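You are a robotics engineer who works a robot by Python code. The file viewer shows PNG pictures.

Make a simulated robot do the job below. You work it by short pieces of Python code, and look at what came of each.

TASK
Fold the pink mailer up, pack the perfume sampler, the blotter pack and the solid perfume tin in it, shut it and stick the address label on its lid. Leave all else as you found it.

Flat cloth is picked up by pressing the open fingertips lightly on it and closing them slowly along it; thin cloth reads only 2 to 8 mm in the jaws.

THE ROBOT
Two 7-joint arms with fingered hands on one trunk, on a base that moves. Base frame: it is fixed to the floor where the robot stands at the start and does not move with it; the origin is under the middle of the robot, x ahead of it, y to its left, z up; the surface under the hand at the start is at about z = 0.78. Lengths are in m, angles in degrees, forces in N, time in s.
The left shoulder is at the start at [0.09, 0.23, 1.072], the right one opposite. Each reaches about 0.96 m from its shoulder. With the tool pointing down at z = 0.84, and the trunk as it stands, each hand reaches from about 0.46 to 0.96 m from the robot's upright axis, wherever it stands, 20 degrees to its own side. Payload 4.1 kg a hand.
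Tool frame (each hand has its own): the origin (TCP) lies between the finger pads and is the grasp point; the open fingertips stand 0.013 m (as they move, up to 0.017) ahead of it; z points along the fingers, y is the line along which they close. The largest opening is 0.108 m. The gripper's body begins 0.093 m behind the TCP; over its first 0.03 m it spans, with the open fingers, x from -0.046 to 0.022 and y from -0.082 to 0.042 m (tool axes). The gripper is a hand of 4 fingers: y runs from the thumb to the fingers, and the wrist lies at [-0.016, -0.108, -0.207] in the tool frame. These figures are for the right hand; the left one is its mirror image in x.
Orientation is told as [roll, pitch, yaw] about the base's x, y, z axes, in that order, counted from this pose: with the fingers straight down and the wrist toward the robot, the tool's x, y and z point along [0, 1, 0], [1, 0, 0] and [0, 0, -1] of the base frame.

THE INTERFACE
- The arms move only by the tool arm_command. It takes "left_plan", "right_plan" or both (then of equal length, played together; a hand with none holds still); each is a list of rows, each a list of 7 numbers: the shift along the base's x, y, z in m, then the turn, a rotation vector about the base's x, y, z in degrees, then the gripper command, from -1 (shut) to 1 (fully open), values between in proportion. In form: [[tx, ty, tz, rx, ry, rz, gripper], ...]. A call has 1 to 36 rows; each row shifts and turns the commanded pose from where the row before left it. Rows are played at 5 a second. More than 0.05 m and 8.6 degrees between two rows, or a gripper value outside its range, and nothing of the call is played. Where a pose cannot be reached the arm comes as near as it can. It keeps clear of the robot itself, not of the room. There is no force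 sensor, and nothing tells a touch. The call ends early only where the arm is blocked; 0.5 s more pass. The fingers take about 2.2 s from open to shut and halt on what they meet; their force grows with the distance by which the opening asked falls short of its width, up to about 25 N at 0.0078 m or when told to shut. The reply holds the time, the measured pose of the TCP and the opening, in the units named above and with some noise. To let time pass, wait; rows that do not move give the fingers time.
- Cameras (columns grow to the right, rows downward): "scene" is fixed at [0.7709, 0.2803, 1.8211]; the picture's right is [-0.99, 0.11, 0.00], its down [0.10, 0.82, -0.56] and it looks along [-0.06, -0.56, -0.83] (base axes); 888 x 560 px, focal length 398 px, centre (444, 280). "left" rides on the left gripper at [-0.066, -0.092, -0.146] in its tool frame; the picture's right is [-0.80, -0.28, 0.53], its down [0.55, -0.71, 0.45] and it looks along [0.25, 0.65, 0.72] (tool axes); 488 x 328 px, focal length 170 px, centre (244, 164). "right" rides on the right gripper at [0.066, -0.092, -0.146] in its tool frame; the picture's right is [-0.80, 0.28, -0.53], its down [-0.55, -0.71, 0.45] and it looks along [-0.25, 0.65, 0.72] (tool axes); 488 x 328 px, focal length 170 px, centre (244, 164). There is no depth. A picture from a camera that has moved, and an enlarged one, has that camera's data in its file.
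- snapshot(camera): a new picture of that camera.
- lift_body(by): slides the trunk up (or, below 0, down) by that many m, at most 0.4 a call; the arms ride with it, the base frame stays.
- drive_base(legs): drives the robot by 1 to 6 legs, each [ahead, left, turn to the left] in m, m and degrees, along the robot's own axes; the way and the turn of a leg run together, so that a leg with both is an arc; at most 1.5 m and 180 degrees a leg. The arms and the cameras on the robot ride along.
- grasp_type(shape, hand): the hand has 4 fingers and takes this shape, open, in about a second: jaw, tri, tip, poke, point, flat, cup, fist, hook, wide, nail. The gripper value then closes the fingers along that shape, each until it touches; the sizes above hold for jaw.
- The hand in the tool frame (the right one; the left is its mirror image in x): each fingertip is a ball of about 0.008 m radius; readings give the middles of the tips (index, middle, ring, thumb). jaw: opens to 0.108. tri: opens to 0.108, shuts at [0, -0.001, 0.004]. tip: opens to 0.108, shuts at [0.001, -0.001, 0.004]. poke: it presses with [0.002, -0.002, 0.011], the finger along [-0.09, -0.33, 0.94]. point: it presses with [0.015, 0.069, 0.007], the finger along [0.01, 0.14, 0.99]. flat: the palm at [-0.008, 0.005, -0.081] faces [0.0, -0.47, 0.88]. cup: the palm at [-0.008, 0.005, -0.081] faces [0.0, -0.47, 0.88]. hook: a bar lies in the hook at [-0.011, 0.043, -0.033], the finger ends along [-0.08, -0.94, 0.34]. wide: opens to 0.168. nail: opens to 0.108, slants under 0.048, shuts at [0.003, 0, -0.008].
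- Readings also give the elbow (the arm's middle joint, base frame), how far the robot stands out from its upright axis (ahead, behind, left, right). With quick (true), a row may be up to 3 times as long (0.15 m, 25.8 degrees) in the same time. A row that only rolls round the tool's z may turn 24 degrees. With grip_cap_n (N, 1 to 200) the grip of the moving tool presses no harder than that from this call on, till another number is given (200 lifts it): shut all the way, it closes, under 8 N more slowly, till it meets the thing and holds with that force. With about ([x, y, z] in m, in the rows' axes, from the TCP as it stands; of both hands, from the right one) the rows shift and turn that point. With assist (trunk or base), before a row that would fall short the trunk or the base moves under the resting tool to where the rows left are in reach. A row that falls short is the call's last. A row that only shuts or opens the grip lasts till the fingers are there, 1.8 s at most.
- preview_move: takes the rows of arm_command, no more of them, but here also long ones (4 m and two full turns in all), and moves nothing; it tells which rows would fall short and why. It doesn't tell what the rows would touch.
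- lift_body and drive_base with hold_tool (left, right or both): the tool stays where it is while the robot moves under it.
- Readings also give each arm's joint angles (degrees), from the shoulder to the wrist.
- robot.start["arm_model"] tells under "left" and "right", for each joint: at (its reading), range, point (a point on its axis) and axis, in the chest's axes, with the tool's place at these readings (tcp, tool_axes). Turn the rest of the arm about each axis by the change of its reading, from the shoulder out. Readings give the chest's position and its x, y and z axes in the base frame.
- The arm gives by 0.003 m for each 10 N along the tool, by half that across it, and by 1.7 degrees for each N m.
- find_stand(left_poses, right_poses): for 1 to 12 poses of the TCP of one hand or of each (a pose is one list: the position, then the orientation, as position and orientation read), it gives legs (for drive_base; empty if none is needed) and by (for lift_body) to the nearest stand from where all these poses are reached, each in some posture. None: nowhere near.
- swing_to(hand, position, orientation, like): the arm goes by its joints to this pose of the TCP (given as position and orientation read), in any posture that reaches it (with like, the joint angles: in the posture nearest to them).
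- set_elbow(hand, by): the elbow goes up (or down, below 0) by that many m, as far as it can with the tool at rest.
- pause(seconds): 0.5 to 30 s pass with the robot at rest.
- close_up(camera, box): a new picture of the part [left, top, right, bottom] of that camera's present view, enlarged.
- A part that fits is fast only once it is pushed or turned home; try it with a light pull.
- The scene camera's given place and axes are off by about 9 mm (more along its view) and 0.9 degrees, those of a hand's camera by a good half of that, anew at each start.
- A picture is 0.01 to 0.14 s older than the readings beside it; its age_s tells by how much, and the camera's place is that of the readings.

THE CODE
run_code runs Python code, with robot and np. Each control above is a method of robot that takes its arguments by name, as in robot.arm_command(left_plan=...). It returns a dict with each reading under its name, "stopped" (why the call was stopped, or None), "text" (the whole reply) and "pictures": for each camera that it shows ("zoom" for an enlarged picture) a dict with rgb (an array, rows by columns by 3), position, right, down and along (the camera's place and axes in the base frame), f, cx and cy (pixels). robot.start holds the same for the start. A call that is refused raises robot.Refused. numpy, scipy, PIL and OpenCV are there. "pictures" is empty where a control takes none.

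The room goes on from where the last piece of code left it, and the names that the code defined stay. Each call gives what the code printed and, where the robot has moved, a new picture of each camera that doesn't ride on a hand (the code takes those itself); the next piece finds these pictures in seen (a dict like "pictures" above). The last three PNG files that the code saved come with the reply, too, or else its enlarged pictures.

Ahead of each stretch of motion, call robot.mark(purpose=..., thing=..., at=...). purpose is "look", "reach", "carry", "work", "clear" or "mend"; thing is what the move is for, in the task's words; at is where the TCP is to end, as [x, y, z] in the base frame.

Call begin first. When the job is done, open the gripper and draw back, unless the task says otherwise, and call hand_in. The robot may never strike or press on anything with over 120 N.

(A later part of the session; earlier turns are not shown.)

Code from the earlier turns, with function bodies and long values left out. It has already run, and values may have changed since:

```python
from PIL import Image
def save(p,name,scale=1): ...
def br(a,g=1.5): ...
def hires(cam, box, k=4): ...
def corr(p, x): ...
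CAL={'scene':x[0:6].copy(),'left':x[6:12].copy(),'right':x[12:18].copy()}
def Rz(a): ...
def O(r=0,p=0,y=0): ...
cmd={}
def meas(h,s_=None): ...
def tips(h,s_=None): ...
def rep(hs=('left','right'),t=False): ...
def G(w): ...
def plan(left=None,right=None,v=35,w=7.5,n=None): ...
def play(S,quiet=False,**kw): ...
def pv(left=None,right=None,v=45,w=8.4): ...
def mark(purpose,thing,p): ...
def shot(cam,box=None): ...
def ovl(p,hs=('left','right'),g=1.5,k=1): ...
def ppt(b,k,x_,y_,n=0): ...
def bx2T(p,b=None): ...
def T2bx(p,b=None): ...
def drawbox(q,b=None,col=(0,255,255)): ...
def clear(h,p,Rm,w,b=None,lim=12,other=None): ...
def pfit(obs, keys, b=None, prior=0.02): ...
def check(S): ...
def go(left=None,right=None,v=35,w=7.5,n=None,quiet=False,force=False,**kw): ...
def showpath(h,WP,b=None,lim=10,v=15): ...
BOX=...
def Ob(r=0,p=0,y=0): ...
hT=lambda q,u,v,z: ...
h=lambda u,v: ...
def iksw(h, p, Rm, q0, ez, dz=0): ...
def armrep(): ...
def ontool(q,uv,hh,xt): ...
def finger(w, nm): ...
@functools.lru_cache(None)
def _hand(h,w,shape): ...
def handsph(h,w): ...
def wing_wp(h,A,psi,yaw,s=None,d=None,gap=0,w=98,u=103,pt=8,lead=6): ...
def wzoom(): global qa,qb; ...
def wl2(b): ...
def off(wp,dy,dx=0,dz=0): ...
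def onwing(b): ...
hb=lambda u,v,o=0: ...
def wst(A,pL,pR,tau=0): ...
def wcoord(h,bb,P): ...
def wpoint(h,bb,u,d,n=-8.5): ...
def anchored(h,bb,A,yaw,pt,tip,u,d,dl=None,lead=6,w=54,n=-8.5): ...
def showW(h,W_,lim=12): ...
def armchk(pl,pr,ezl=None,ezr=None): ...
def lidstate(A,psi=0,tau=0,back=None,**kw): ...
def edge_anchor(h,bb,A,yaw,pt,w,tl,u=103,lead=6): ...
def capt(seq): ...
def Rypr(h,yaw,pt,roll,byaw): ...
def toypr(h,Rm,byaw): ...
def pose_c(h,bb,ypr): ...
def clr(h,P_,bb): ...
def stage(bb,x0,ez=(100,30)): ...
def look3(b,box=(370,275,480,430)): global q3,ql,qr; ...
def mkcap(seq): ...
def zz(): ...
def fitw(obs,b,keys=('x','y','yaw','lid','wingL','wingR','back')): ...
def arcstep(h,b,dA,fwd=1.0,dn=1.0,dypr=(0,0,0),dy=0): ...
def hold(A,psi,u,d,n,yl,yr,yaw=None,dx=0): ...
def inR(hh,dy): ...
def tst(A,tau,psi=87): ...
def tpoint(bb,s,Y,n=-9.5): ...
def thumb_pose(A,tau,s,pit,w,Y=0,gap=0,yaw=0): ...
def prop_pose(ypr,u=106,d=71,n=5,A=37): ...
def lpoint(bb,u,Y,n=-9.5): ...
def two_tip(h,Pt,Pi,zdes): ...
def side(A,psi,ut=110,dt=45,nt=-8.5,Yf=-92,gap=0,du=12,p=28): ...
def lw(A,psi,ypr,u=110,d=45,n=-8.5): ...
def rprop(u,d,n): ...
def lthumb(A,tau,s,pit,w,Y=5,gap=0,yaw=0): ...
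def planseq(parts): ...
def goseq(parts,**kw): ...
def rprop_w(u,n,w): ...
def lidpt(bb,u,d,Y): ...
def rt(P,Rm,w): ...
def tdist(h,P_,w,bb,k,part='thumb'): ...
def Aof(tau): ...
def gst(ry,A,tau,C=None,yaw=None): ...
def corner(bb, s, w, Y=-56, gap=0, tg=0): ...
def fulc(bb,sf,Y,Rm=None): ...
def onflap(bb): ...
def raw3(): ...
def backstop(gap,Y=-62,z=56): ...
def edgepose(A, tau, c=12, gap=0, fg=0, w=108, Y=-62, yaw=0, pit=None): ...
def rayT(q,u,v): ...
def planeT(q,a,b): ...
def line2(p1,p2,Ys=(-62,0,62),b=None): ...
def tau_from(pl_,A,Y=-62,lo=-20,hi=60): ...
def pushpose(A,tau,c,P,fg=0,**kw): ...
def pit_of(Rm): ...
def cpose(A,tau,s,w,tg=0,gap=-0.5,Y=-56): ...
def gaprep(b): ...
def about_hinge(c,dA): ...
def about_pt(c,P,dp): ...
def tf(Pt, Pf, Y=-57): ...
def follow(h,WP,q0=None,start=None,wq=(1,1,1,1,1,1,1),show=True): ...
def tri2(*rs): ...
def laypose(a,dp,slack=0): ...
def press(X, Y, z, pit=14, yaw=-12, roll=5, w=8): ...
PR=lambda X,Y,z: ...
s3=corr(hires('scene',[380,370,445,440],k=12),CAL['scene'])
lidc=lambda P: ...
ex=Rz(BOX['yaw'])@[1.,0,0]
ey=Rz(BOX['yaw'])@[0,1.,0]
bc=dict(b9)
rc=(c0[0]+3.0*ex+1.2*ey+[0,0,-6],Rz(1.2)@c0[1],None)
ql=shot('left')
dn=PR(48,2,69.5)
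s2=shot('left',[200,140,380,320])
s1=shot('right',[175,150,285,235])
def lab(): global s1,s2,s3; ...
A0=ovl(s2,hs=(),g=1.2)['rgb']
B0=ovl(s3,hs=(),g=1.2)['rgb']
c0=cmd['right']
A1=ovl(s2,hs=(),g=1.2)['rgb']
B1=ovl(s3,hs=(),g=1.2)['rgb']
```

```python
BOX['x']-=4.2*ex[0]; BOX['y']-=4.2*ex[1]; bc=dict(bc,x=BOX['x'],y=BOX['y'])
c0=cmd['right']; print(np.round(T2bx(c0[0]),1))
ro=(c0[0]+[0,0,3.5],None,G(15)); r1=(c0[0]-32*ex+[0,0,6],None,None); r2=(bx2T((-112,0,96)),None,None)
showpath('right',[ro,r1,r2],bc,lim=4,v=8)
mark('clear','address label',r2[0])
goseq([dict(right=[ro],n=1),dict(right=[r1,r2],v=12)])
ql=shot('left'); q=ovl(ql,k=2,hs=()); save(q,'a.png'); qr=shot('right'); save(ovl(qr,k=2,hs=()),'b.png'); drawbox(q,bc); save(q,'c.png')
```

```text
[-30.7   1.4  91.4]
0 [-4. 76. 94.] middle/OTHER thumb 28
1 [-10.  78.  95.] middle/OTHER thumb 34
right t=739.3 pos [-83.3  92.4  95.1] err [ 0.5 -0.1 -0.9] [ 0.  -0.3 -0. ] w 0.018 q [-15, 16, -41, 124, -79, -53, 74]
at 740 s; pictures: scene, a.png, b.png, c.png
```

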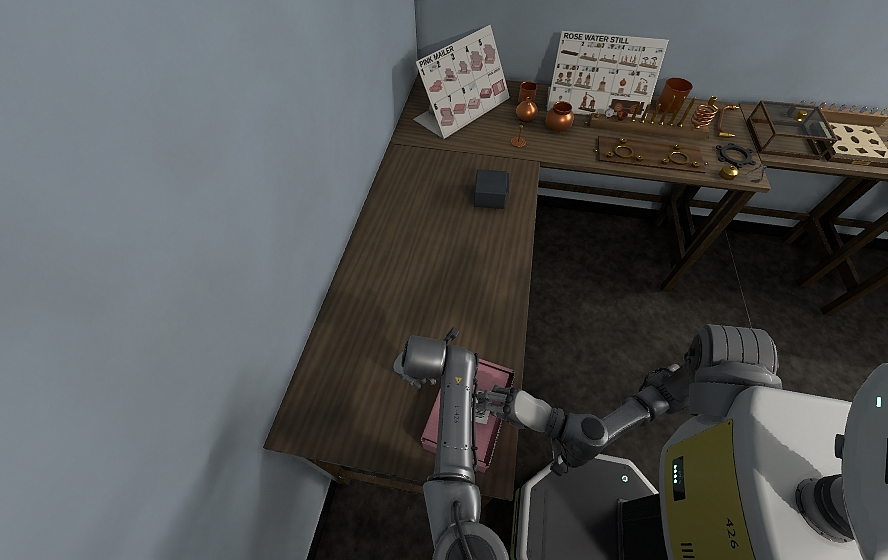

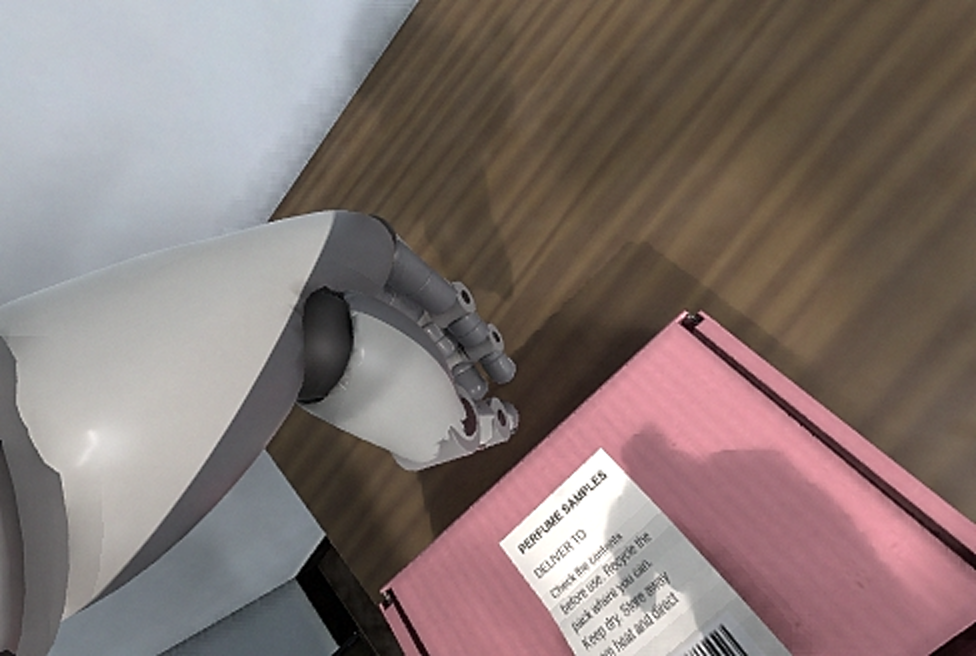

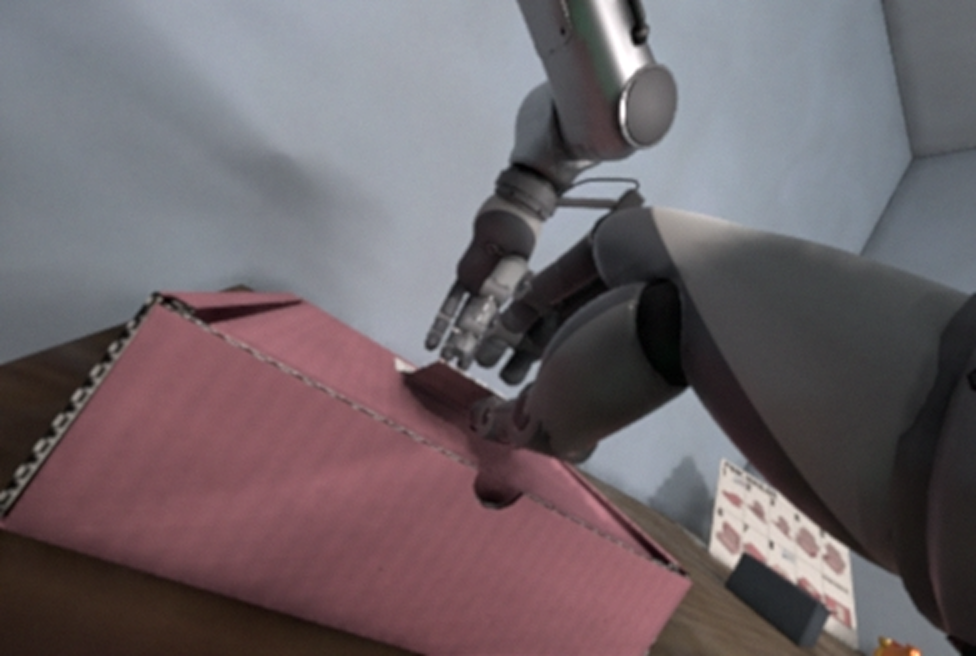

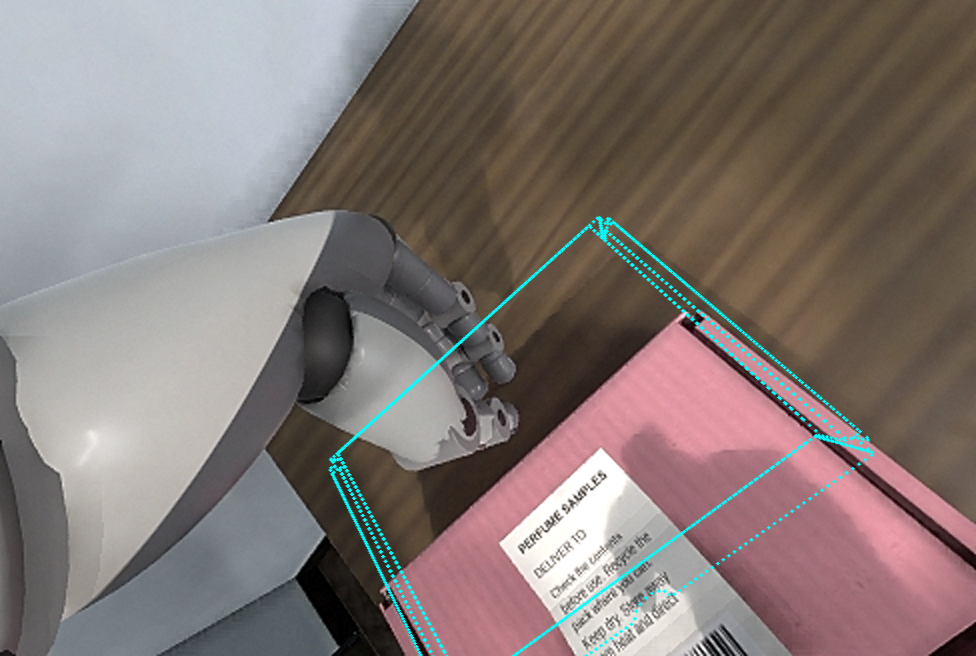

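```python
q3=corr(hires('scene',[400,330,530,480],k=6),CAL['scene']); Image.fromarray(br(q3['rgb'],1.5)).save('a.png')
s1=shot('right',[175,150,285,235]); save(ovl(s1,k=2,hs=(),g=1.8),'b.png')
obs=[(ql,'sideR',(78,-192),h(703,312)),(ql,'sideL',(78,192),h(378,607)),(ql,'back',(147.5,-118),h(686,311)),(ql,'back',(147.5,118),h(381,592)),(qr,'front',(-147,118),h(163,297)),(qr,'front',(-147,-118),h(690,577)),(qr,'front',(-147,11),h(477,470)),(qr,'front',(-147,-11),h(522,493))]
b10=pfit(obs,['x','y','yaw','back','front'],bc); b10['lid']=91.8+90-b10['back']
BOX.update(x=b10['x'],y=b10['y'],yaw=b10['yaw']); ex=Rz(BOX['yaw'])@[1.,0,0]; ey=Rz(BOX['yaw'])@[0,1.,0]; bc=b10
print('label far corners',[np.round(T2bx(hT(ql,*h(*uv),71)),1).tolist() for uv in [(499,543),(603,448)]],'hinge',np.round(T2bx(ppt(bc,'lid',147.5,0)),1),'right tips',np.round(T2bx(tips('right')),1).tolist())
q=ovl(q3,g=1.5); drawbox(q,bc); save(q,'c.png')
```

```text
{'x': -52.3, 'y': 88.8, 'yaw': -9.2, 'back': 83.6, 'front': 84.6} res mm [3.1 5.1 0.3 0.8 2.6 1.1 1.4 1.1]
label far corners [[61.7, 39.3, 71.0], [62.2, -37.5, 71.0]] hinge [84.  -0.  69.3] right tips [[-18.7, 7.8, 104.2], [-19.3, -10.5, 104.3], [-85.4, -25.8, 125.5], [-39.5, -2.0, 78.0]]
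at 740 s; pictures: a.png, b.png, c.png
```

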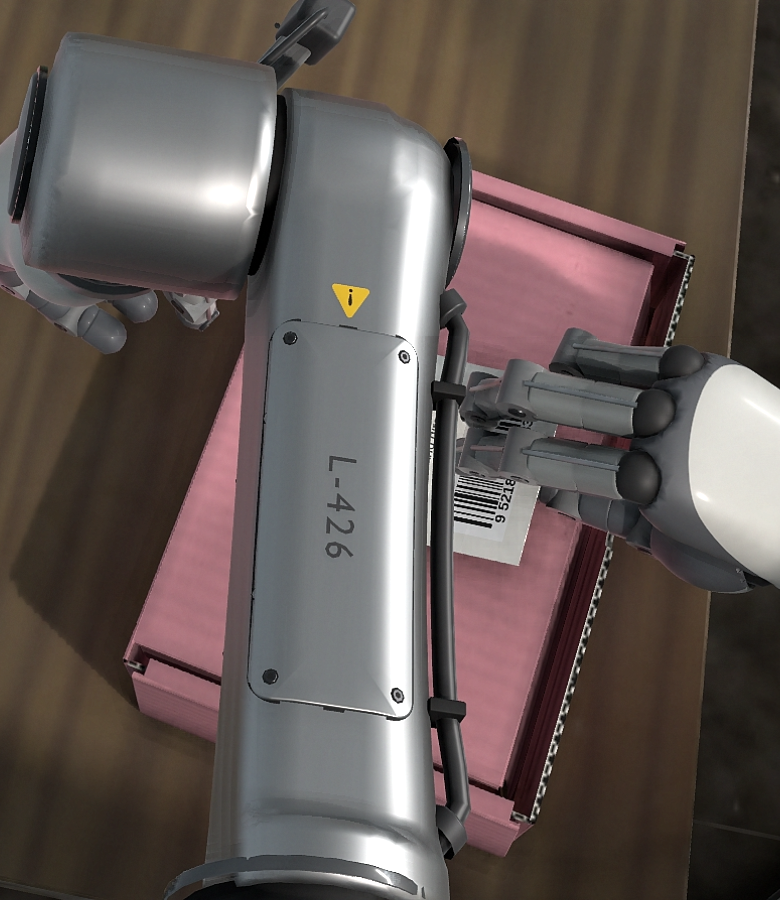

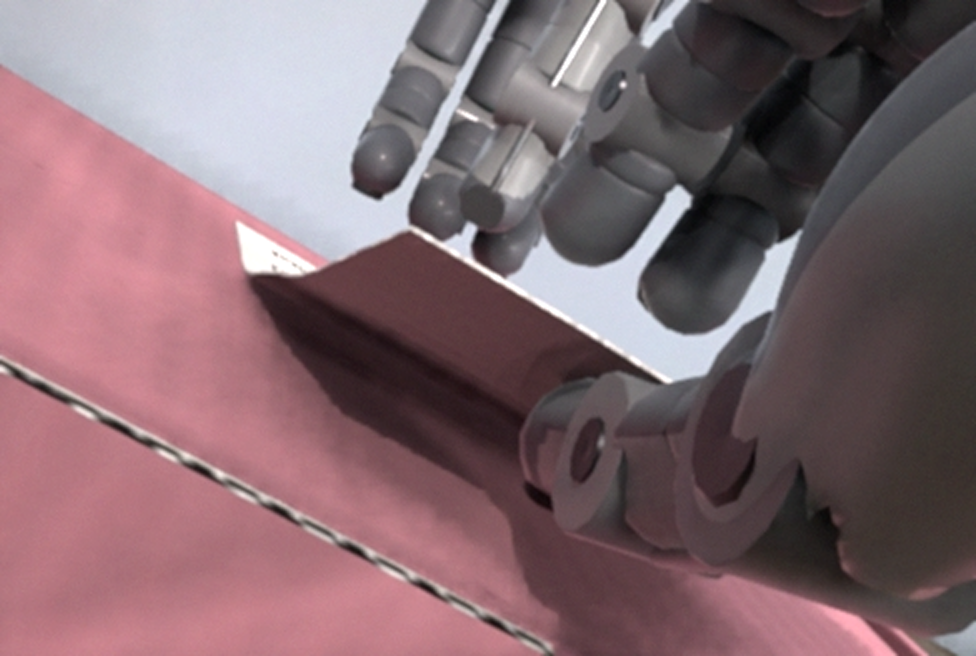

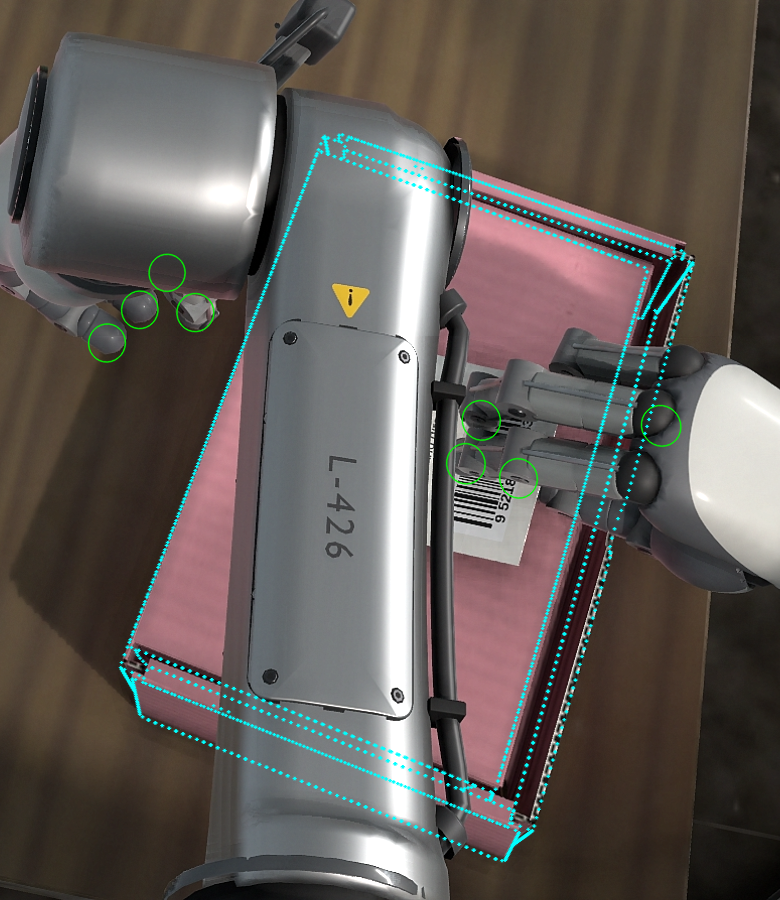

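```python
up=PR(41,2,92); dn=PR(41,2,70)
print(clear('left',dn[0]+[0,0,7],dn[1],8,bc,lim=3,other=(*meas('right'),18)),armchk(dn,cmd['right']))
c0=cmd['right']; r1=(c0[0]-22*ex+[0,0,4],None,None); pv(right=[r1,(c0[0]-75*ex+[0,0,10],None,None)])
mark('mend','address label',dn[0])
goseq([dict(left=[up],v=25),dict(left=[dn],n=3)])
mark('clear','address label',r1[0])
go(right=[r1],n=5); rep(['left'],t=True); print(np.round(T2bx(tips('right')),1).tolist())
ql=shot('left'); save(ovl(ql,k=2,hs=()),'a.png'); s1=shot('right',[165,150,285,240]); save(ovl(s1,k=2,hs=(),g=1.8),'b.png')
```

```text
middle/lid 1, thumb/OTHER index 20 qR [-17, 14, -39, 124, -79, -49, 74] qL [87, 15, -88, 95, 70, -68, 84] table 249 97 each other 173
2 rows: every row is in reach
right fingertips at the last pose, as now bent (base frame): [[0.6, 0.051, 0.9], [0.591, 0.035, 0.899], [0.525, 0.052, 0.92], [0.578, 0.053, 0.874]]
left t=741.5 pos [-22.6  74.7  84.9] err [ 1.3 -3.9  6.4] [-0.4 -0.5 -0.1] w 0.0085 q [85, 15, -86, 96, 68, -71, 83]
right t=744.0 pos [-104.9   95.5  100.4] err [ 0.6 -0.5  0.4] [-0.  -0.3 -0.1] w 0.0155 q [-17, 16, -42, 126, -81, -53, 75]
left t=744.0 pos [-24.   75.9  85.4] err [-0.2 -2.7  6.9] [-0.3 -0.4 -0.1] w 0.0092 q [85, 15, -86, 96, 68, -71, 84]
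   tips [[-19.5, 64.7, 78.8], [-12.3, 81.7, 76.5], [-4.1, 97.1, 78.3], [-36.4, 80.9, 87.8]] tool [[-8.5, 10.1, 3.9], [10.1, 11.5, 4.2], [27.1, 12.7, 0.2], [0.4, -13.3, 2.6]]
[[-40.6, 7.4, 109.5], [-41.2, -10.9, 109.6], [-107.3, -26.0, 130.8], [-60.3, -1.5, 85.5]]
at 744 s; pictures: scene, a.png, b.png
```

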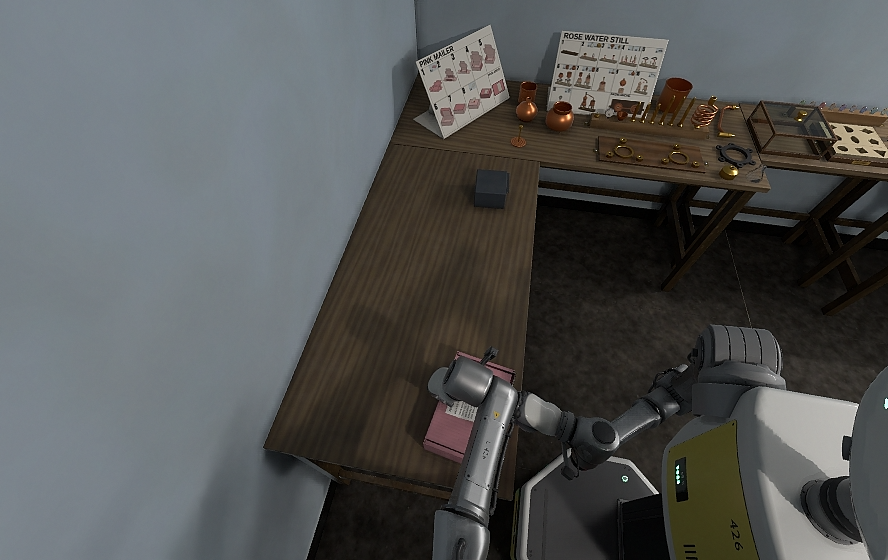

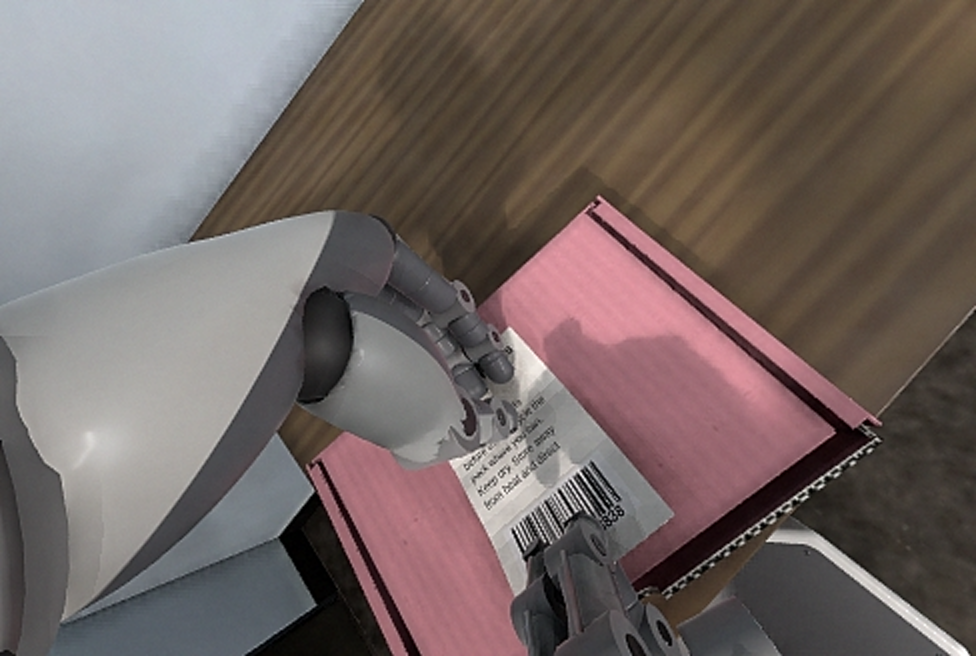

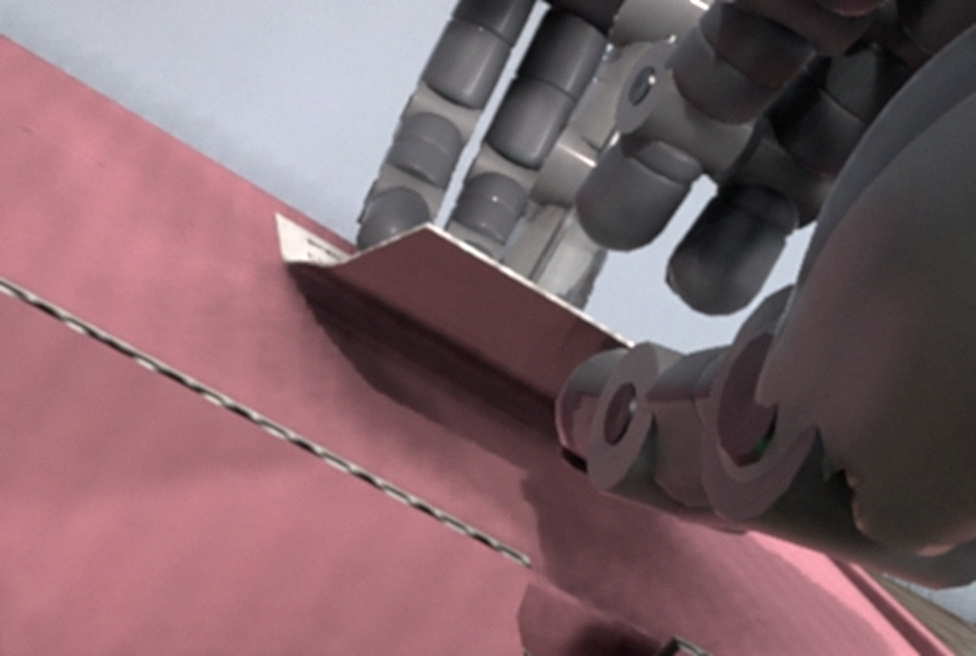

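```python
c0=cmd['right']; r1=(c0[0]-26*ex+[0,0,0],None,None)
mark('clear','address label',r1[0])
go(right=[r1],n=5); rep(['left']); print(np.round(T2bx(tips('right')),1).tolist())
ql=shot('left'); save(ovl(ql,k=2,hs=()),'a.png'); s1=shot('right',[165,150,285,240]); save(ovl(s1,k=2,hs=(),g=1.8),'b.png')
```

```text
right t=745.8 pos [-131.4  100.2  101.1] err [-0.2  0.   1.1] [-0.  -0.3 -0.1] w 0.0155 q [-20, 17, -45, 128, -84, -54, 76]
left t=745.8 pos [-24.4  76.   87.3] err [-0.5 -2.6  8.8] [-0.4 -0.5 -0.2] w 0.0086 q [86, 15, -86, 96, 68, -71, 83]
[[-67.5, 7.7, 110.2], [-68.0, -10.6, 110.3], [-134.2, -25.6, 131.5], [-87.2, -1.1, 86.2]]
at 746 s; pictures: scene, a.png, b.png
```

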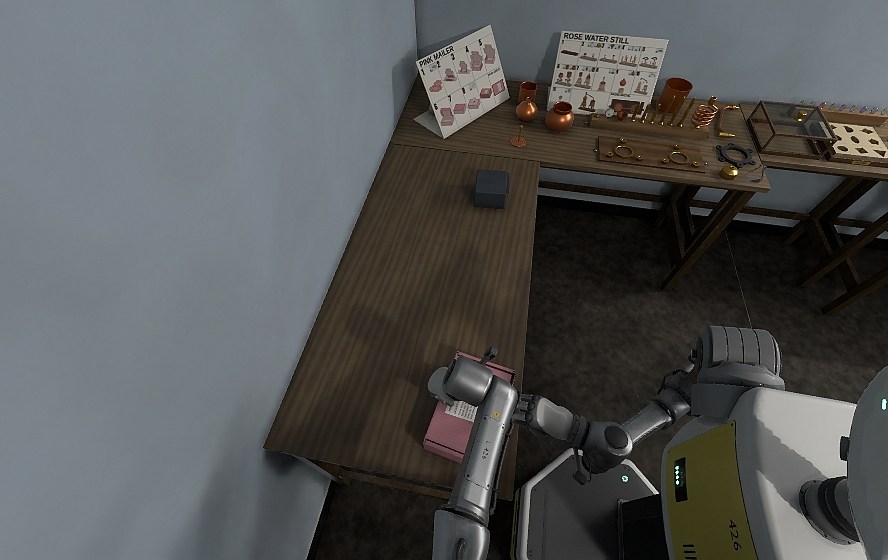

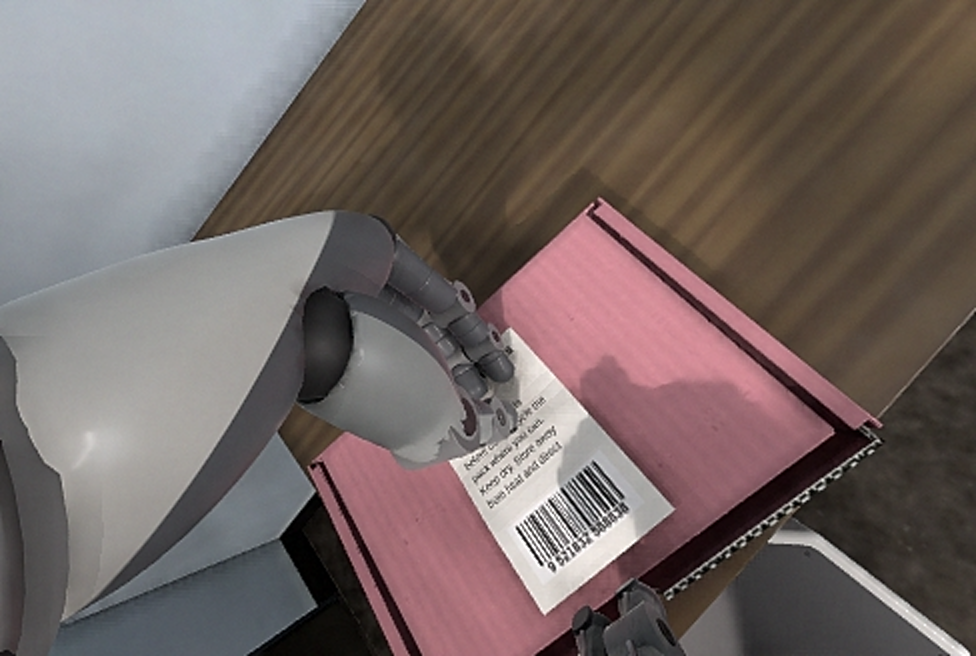

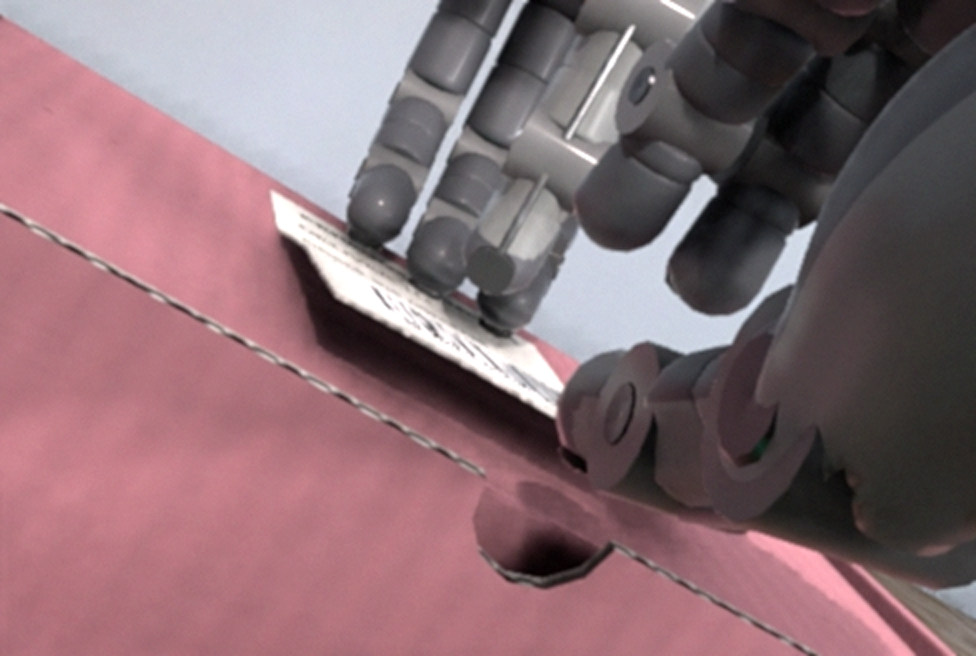

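```python
print('label corners',[np.round(T2bx(hT(ql,*h(*uv),z)),1).tolist() for uv,z in [((511,327),71),((675,510),76),((544,614),76)]],'hinge',np.round(T2bx(hT(ql,*h(586,213),71)),1),'lid front',np.round(T2bx(hT(ql,*h(835,433),67)),1))
RA=[(cmd['right'][0]+[-5,-40,14],None,None),(np.array([-110,-200,165.]),O(0,-45,0),G(108))]
follow('right',RA); showpath('right',RA,bc,lim=10,v=25)
S=plan(right=RA,v=30); n=len(S['right'])
SL=planseq([dict(left=[PR(41,2,90)],n=2),dict(left=[PR(0,2,91)],n=3),dict(left=[PR(-2,2,68.5)],n=3),dict(left=[PR(-2,2,68.5)],n=4)])['left']
m=max(n,len(SL)); S={'right':list(S['right'])+[S['right'][-1]]*(m-n),'left':list(SL)+[SL[-1]]*(m-len(SL))}
for i in range(m):
    c=clear('left',S['left'][i][0],S['left'][i][1],8,bc,lim=-20,other=(S['right'][i][0],S['right'][i][1],54*(S['right'][i][2]+1)))
    if c: print(i,c)
print(check(S))
mark('work','address label',SL[-1][0])
play(S); print(np.round(T2bx(tips('left')),1).tolist())
ql=shot('left'); save(ovl(ql,k=2,hs=()),'a.png')
```

```text
label corners [[55.9, -38.0, 71.0], [-58.2, -40.6, 76.0], [-59.8, 35.7, 76.0]] hinge [  76.9 -112.5   71. ] lid front [ -72.7 -111.4   67. ]
[-136.   60.  114.] q [-22, 22, -41, 132, -79, -53, 76] elbow [-615. -102.   51.] table 148
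[-110. -200.  165.] q [-39, 57, 8, 129, -38, -17, 92] elbow [-659. -291.  237.] table 157
True
right t=749.3 pos [-109.5 -197.3  165.5] err [0.5 2.7 0.5] [-0.1 -0.1 -0.3] w 0.1056 q [-40, 57, 8, 130, -38, -18, 92]
left t=749.3 pos [-65.3  84.1  84.6] err [ 1.  -1.5  7.6] [-0.2 -0.7 -0.2] w 0.0078 q [85, 16, -87, 105, 65, -73, 90]
[[-5.3, -15.9, 78.1], [-2.5, 1.0, 77.3], [4.1, 17.4, 78.3], [-25.1, -3.8, 87.0]]
at 749 s; pictures: scene, a.png
```

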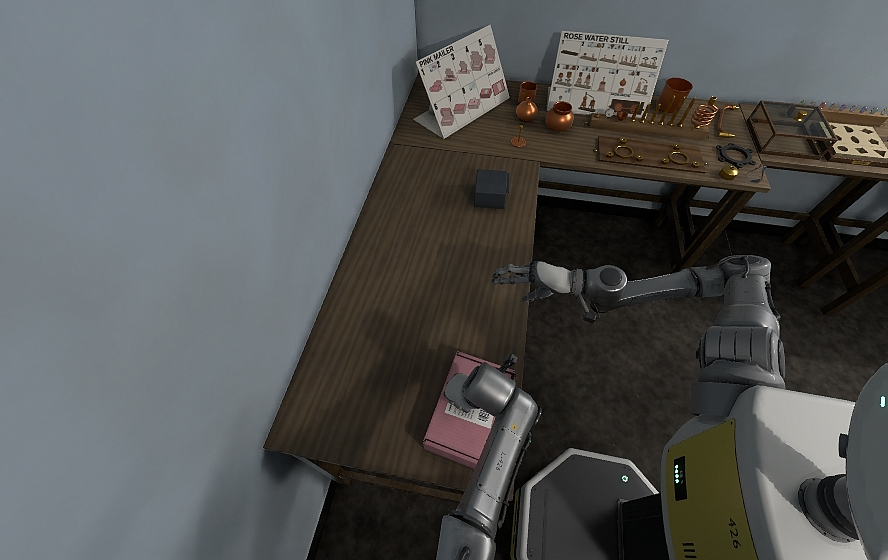

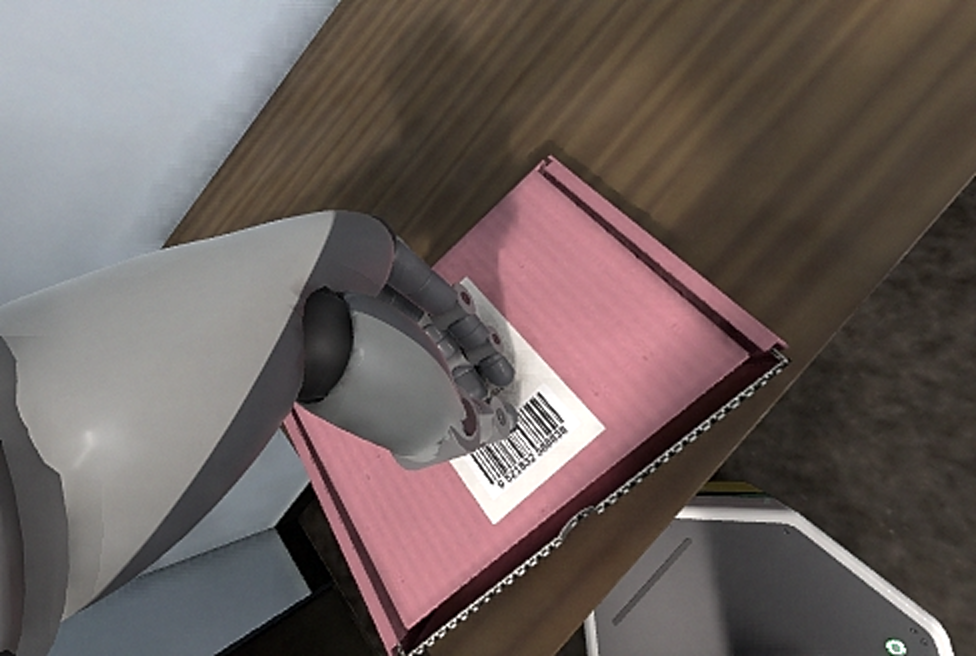

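```python
dn=PR(-41,1,67.5)
mark('work','address label',dn[0])
goseq([dict(left=[PR(-2,2,88)],n=2),dict(left=[PR(-40,1,89)],n=3),dict(left=[dn],n=3),dict(left=[dn],n=4)]); print(np.round(T2bx(tips('left')),1).tolist())
ql=shot('left'); save(ovl(ql,k=2,hs=()),'a.png')
qr=shot('right'); save(ovl(qr,k=2,hs=()),'b.png')
q3=corr(hires('scene',[400,335,530,485],k=6),CAL['scene']); Image.fromarray(br(q3['rgb'],1.3)).save('c.png')
```

```text
left t=752.2 pos [-104.6   89.    81.9] err [ 0.3 -1.8  5.9] [-0.2 -0.7 -0.3] w 0.0083 q [84, 17, -88, 112, 63, -75, 97]
[[-45.3, -17.3, 76.0], [-42.6, -1.0, 75.3], [-35.4, 15.9, 75.6], [-64.7, -5.2, 84.3]]
at 752 s; pictures: scene, a.png, b.png, c.png
```

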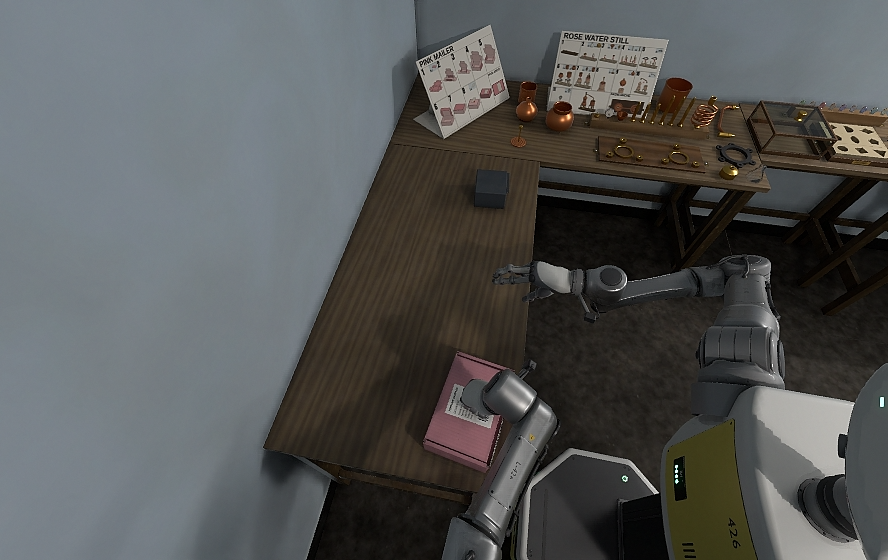

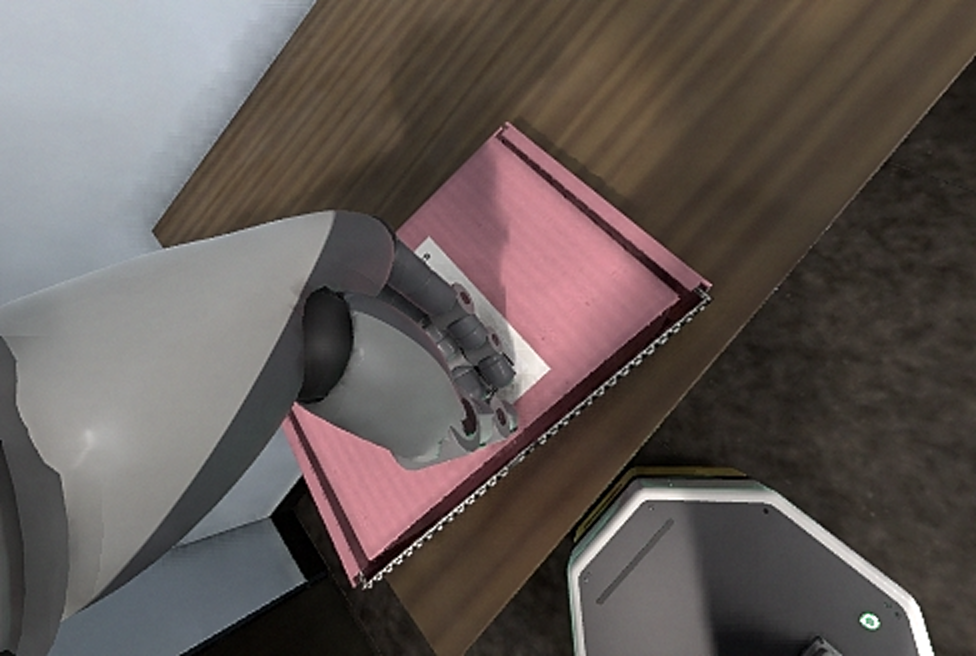

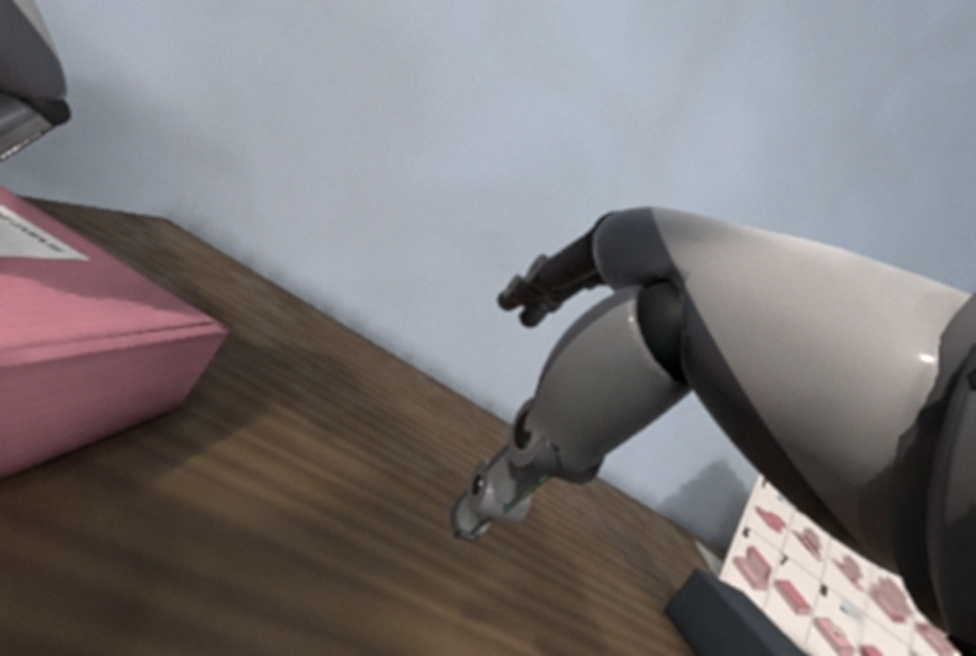

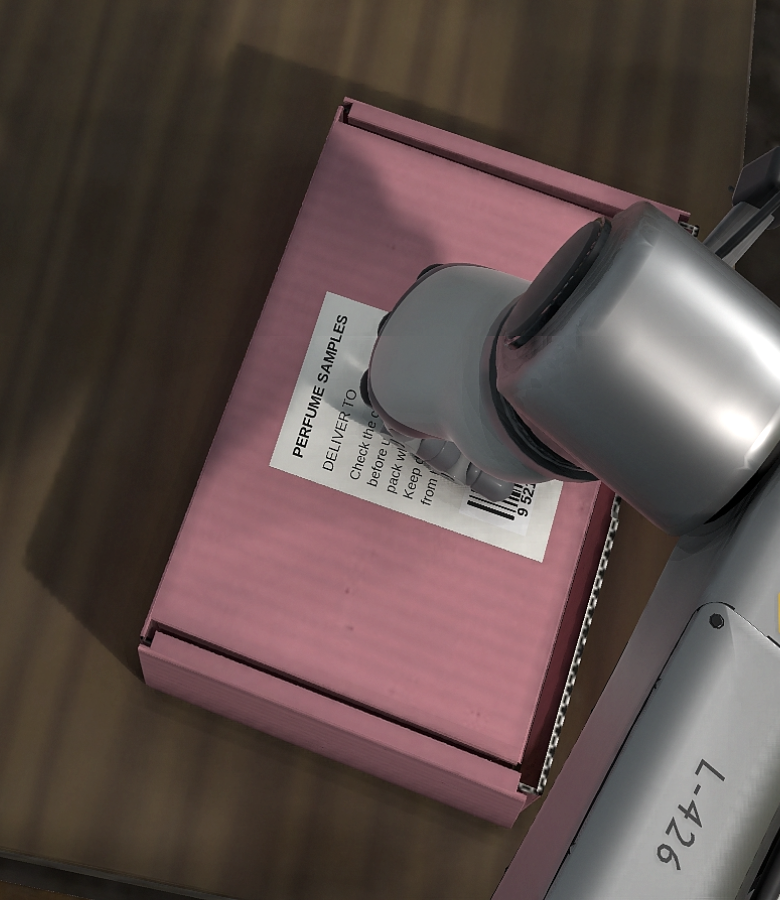

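```python
obs=[(q3,'sideR',(78,-192),(346,97)),(q3,'sideL',(78,192),(139,647)),(q3,'back',(147.5,118),(141,637)),(q3,'sideL',(-78,192),(519,800)),(q3,'front',(-147,118),(541,793)),(q3,'lid',(297,110),(521,765)),(q3,'lid',(147.5,110),(151,620)),(q3,'sideR',(-78,-192),(689,215)),(q3,'base',(-76,120.5),(512,827)),(q3,'base',(76,120.5),(147,683)),
 (ql,'sideR',(78,-192),h(507,121)),(ql,'sideR',(-78,-192),h(710,286)),(ql,'front',(-147,-118),h(710,295)),(ql,'front',(-147,118),h(365,587)),(ql,'lid',(297,110),h(369,561)),(ql,'lid',(297,-110),h(680,298))]
b11=pfit(obs,['x','y','yaw','back','front','lid'],bc); print('A',b11['lid']+b11['back']-90)
BOX.update(x=b11['x'],y=b11['y'],yaw=b11['yaw']); ex=Rz(BOX['yaw'])@[1.,0,0]; ey=Rz(BOX['yaw'])@[0,1.,0]; bc=b11
print('lid front',np.round(T2bx(ppt(bc,'lid',297,0)),1),'wall top',np.round(T2bx(ppt(bc,'front',-147,0)),1))
hov=tf((-99,85),(-25,95),66); pr1=tf((-99,56),(-25,69),66); pr2=tf((-84,56),(-24,69),66)
for c in (hov,pr1,pr2): print(np.round(c[0]),round(pit_of(c[1]),1),round(54*(c[2]+1)),armchk(c,cmd['right'])[-66:])
showpath('left',[PR(-41,1,92),hov,off(pr1,0,0,7)],bc,lim=3,v=10)
```

```text
{'x': -53.1, 'y': 86.7, 'yaw': -8.8, 'back': 88.9, 'front': 86.1, 'lid': 91.8} res mm [3.1 1.2 1.  3.1 2.9 1.9 1.2 1.5 3.5 1.7 4.5 1.7 1.4 1.9 2.  1.9]
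A 90.63155230434808
lid front [-72.1   0.   68.1] wall top [-80.8   0.   69.1]
[-105.  158.   93.] -8.5 59  qL [84, 19, -103, 130, 29, -98, 127] table 215 185 each other 340
[-106.  158.   65.] -10.7 60  qL [86, 17, -110, 128, 25, -96, 132] table 186 185 each other 337
[-97. 158.  65.] -13.2 45  qL [86, 17, -111, 127, 23, -97, 133] table 178 185 each other 338
0 [-105.   90.   86.] middle/lid 0
11 [-106.  158.   72.] index/lid -2
at 752 s; pictures: none, as the robot has not moved
```

```python
mark('work','pink mailer front wall',pr2[0])
goseq([dict(left=[PR(-41,1,92)],n=2),dict(left=[hov],n=7),dict(left=[pr1],n=4),dict(left=[pr2],n=4),dict(left=[pr2],n=2)]); print(np.round(T2bx(tips('left')),1).tolist())
ql=shot('left'); save(ovl(ql,k=2,hs=()),'a.png')
q3=corr(hires('scene',[400,335,530,485],k=6),CAL['scene']); Image.fromarray(br(q3['rgb'],1.3)).save('c.png')
```

```text
left t=756.5 pos [-100.1  154.6   71.4] err [-2.6 -3.4  6. ] [-0.7 -1.7 -0.1] w 0.0433 q [82, 17, -108, 128, 19, -101, 130]
[[-27.7, 50.4, 74.8], [-27.5, 69.5, 75.9], [-31.6, 86.7, 77.8], [-83.3, 61.5, 60.9]]
at 757 s; pictures: scene, a.png, c.png
```

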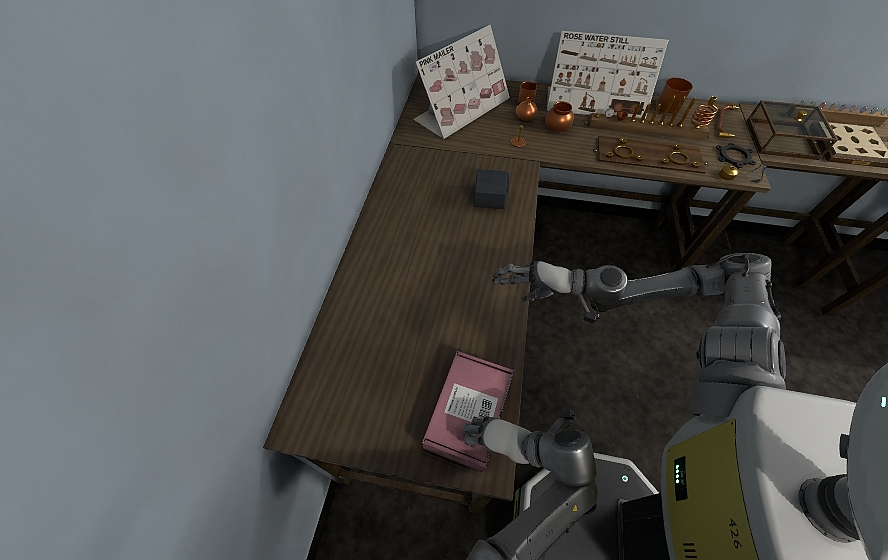

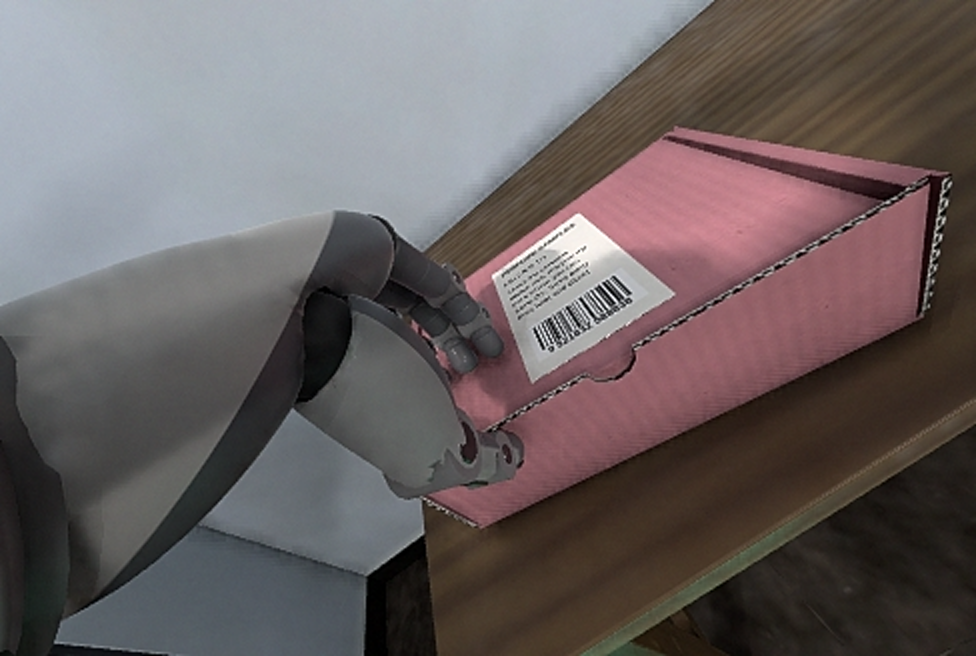

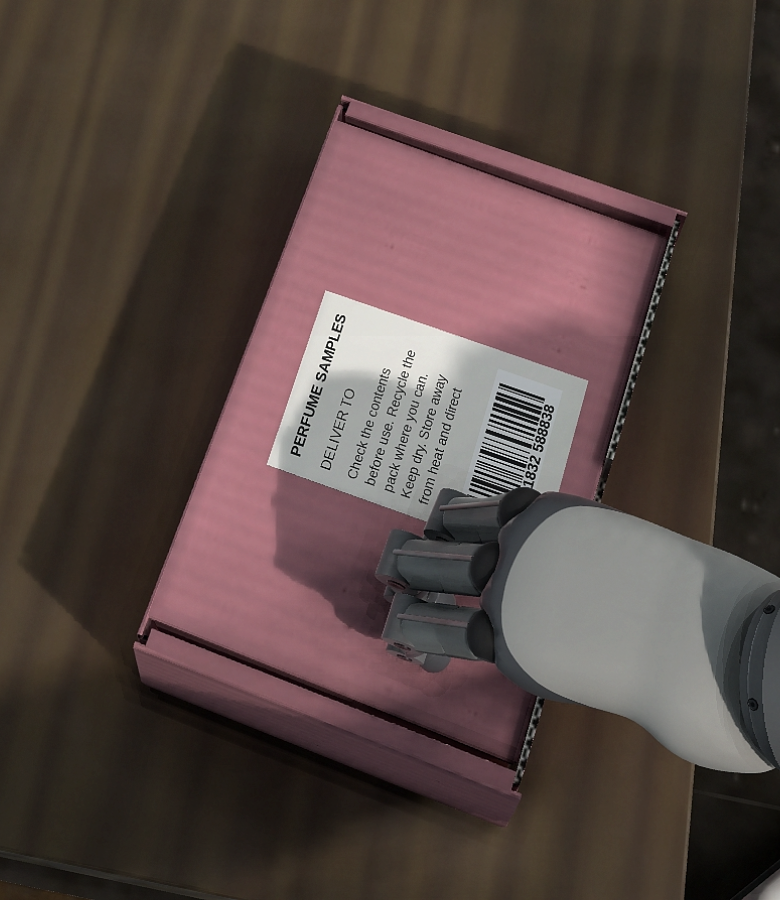

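```python
rel=tf((-100,60),(-25,76),66); park=(np.array([-70,330,200.]),Ob(0,5,-10),G(108))
follow('left',[hov,park])
mark('clear','pink mailer',park[0])
goseq([dict(left=[rel],n=3),dict(left=[(hov[0]+[0,6,12],hov[1],G(66)),park],v=28)])
ql=shot('left'); save(ovl(ql,k=2,hs=()),'a.png')
qr=shot('right',[0,60,160,250]); save(ovl(qr,k=2,hs=()),'b.png')
q3=corr(hires('scene',[410,340,530,480],k=7),CAL['scene']); Image.fromarray(br(q3['rgb'],1.3)).save('c.png')
```

```text
[-105.  158.   93.] q [84, 19, -102, 130, 28, -98, 126] elbow [-86. 490. 361.] table 215
[-70. 330. 200.] q [92, 59, -93, 144, 52, -71, 95] elbow [-160.  709.  490.] table 233
left t=759.5 pos [-71.  329.1 199.4] err [-1.  -0.9 -0.6] [-0.4  0.3  0.1] w 0.1057 q [120, 55, -127, 144, 42, -48, 114]
at 760 s; pictures: scene, a.png, b.png, c.png
```

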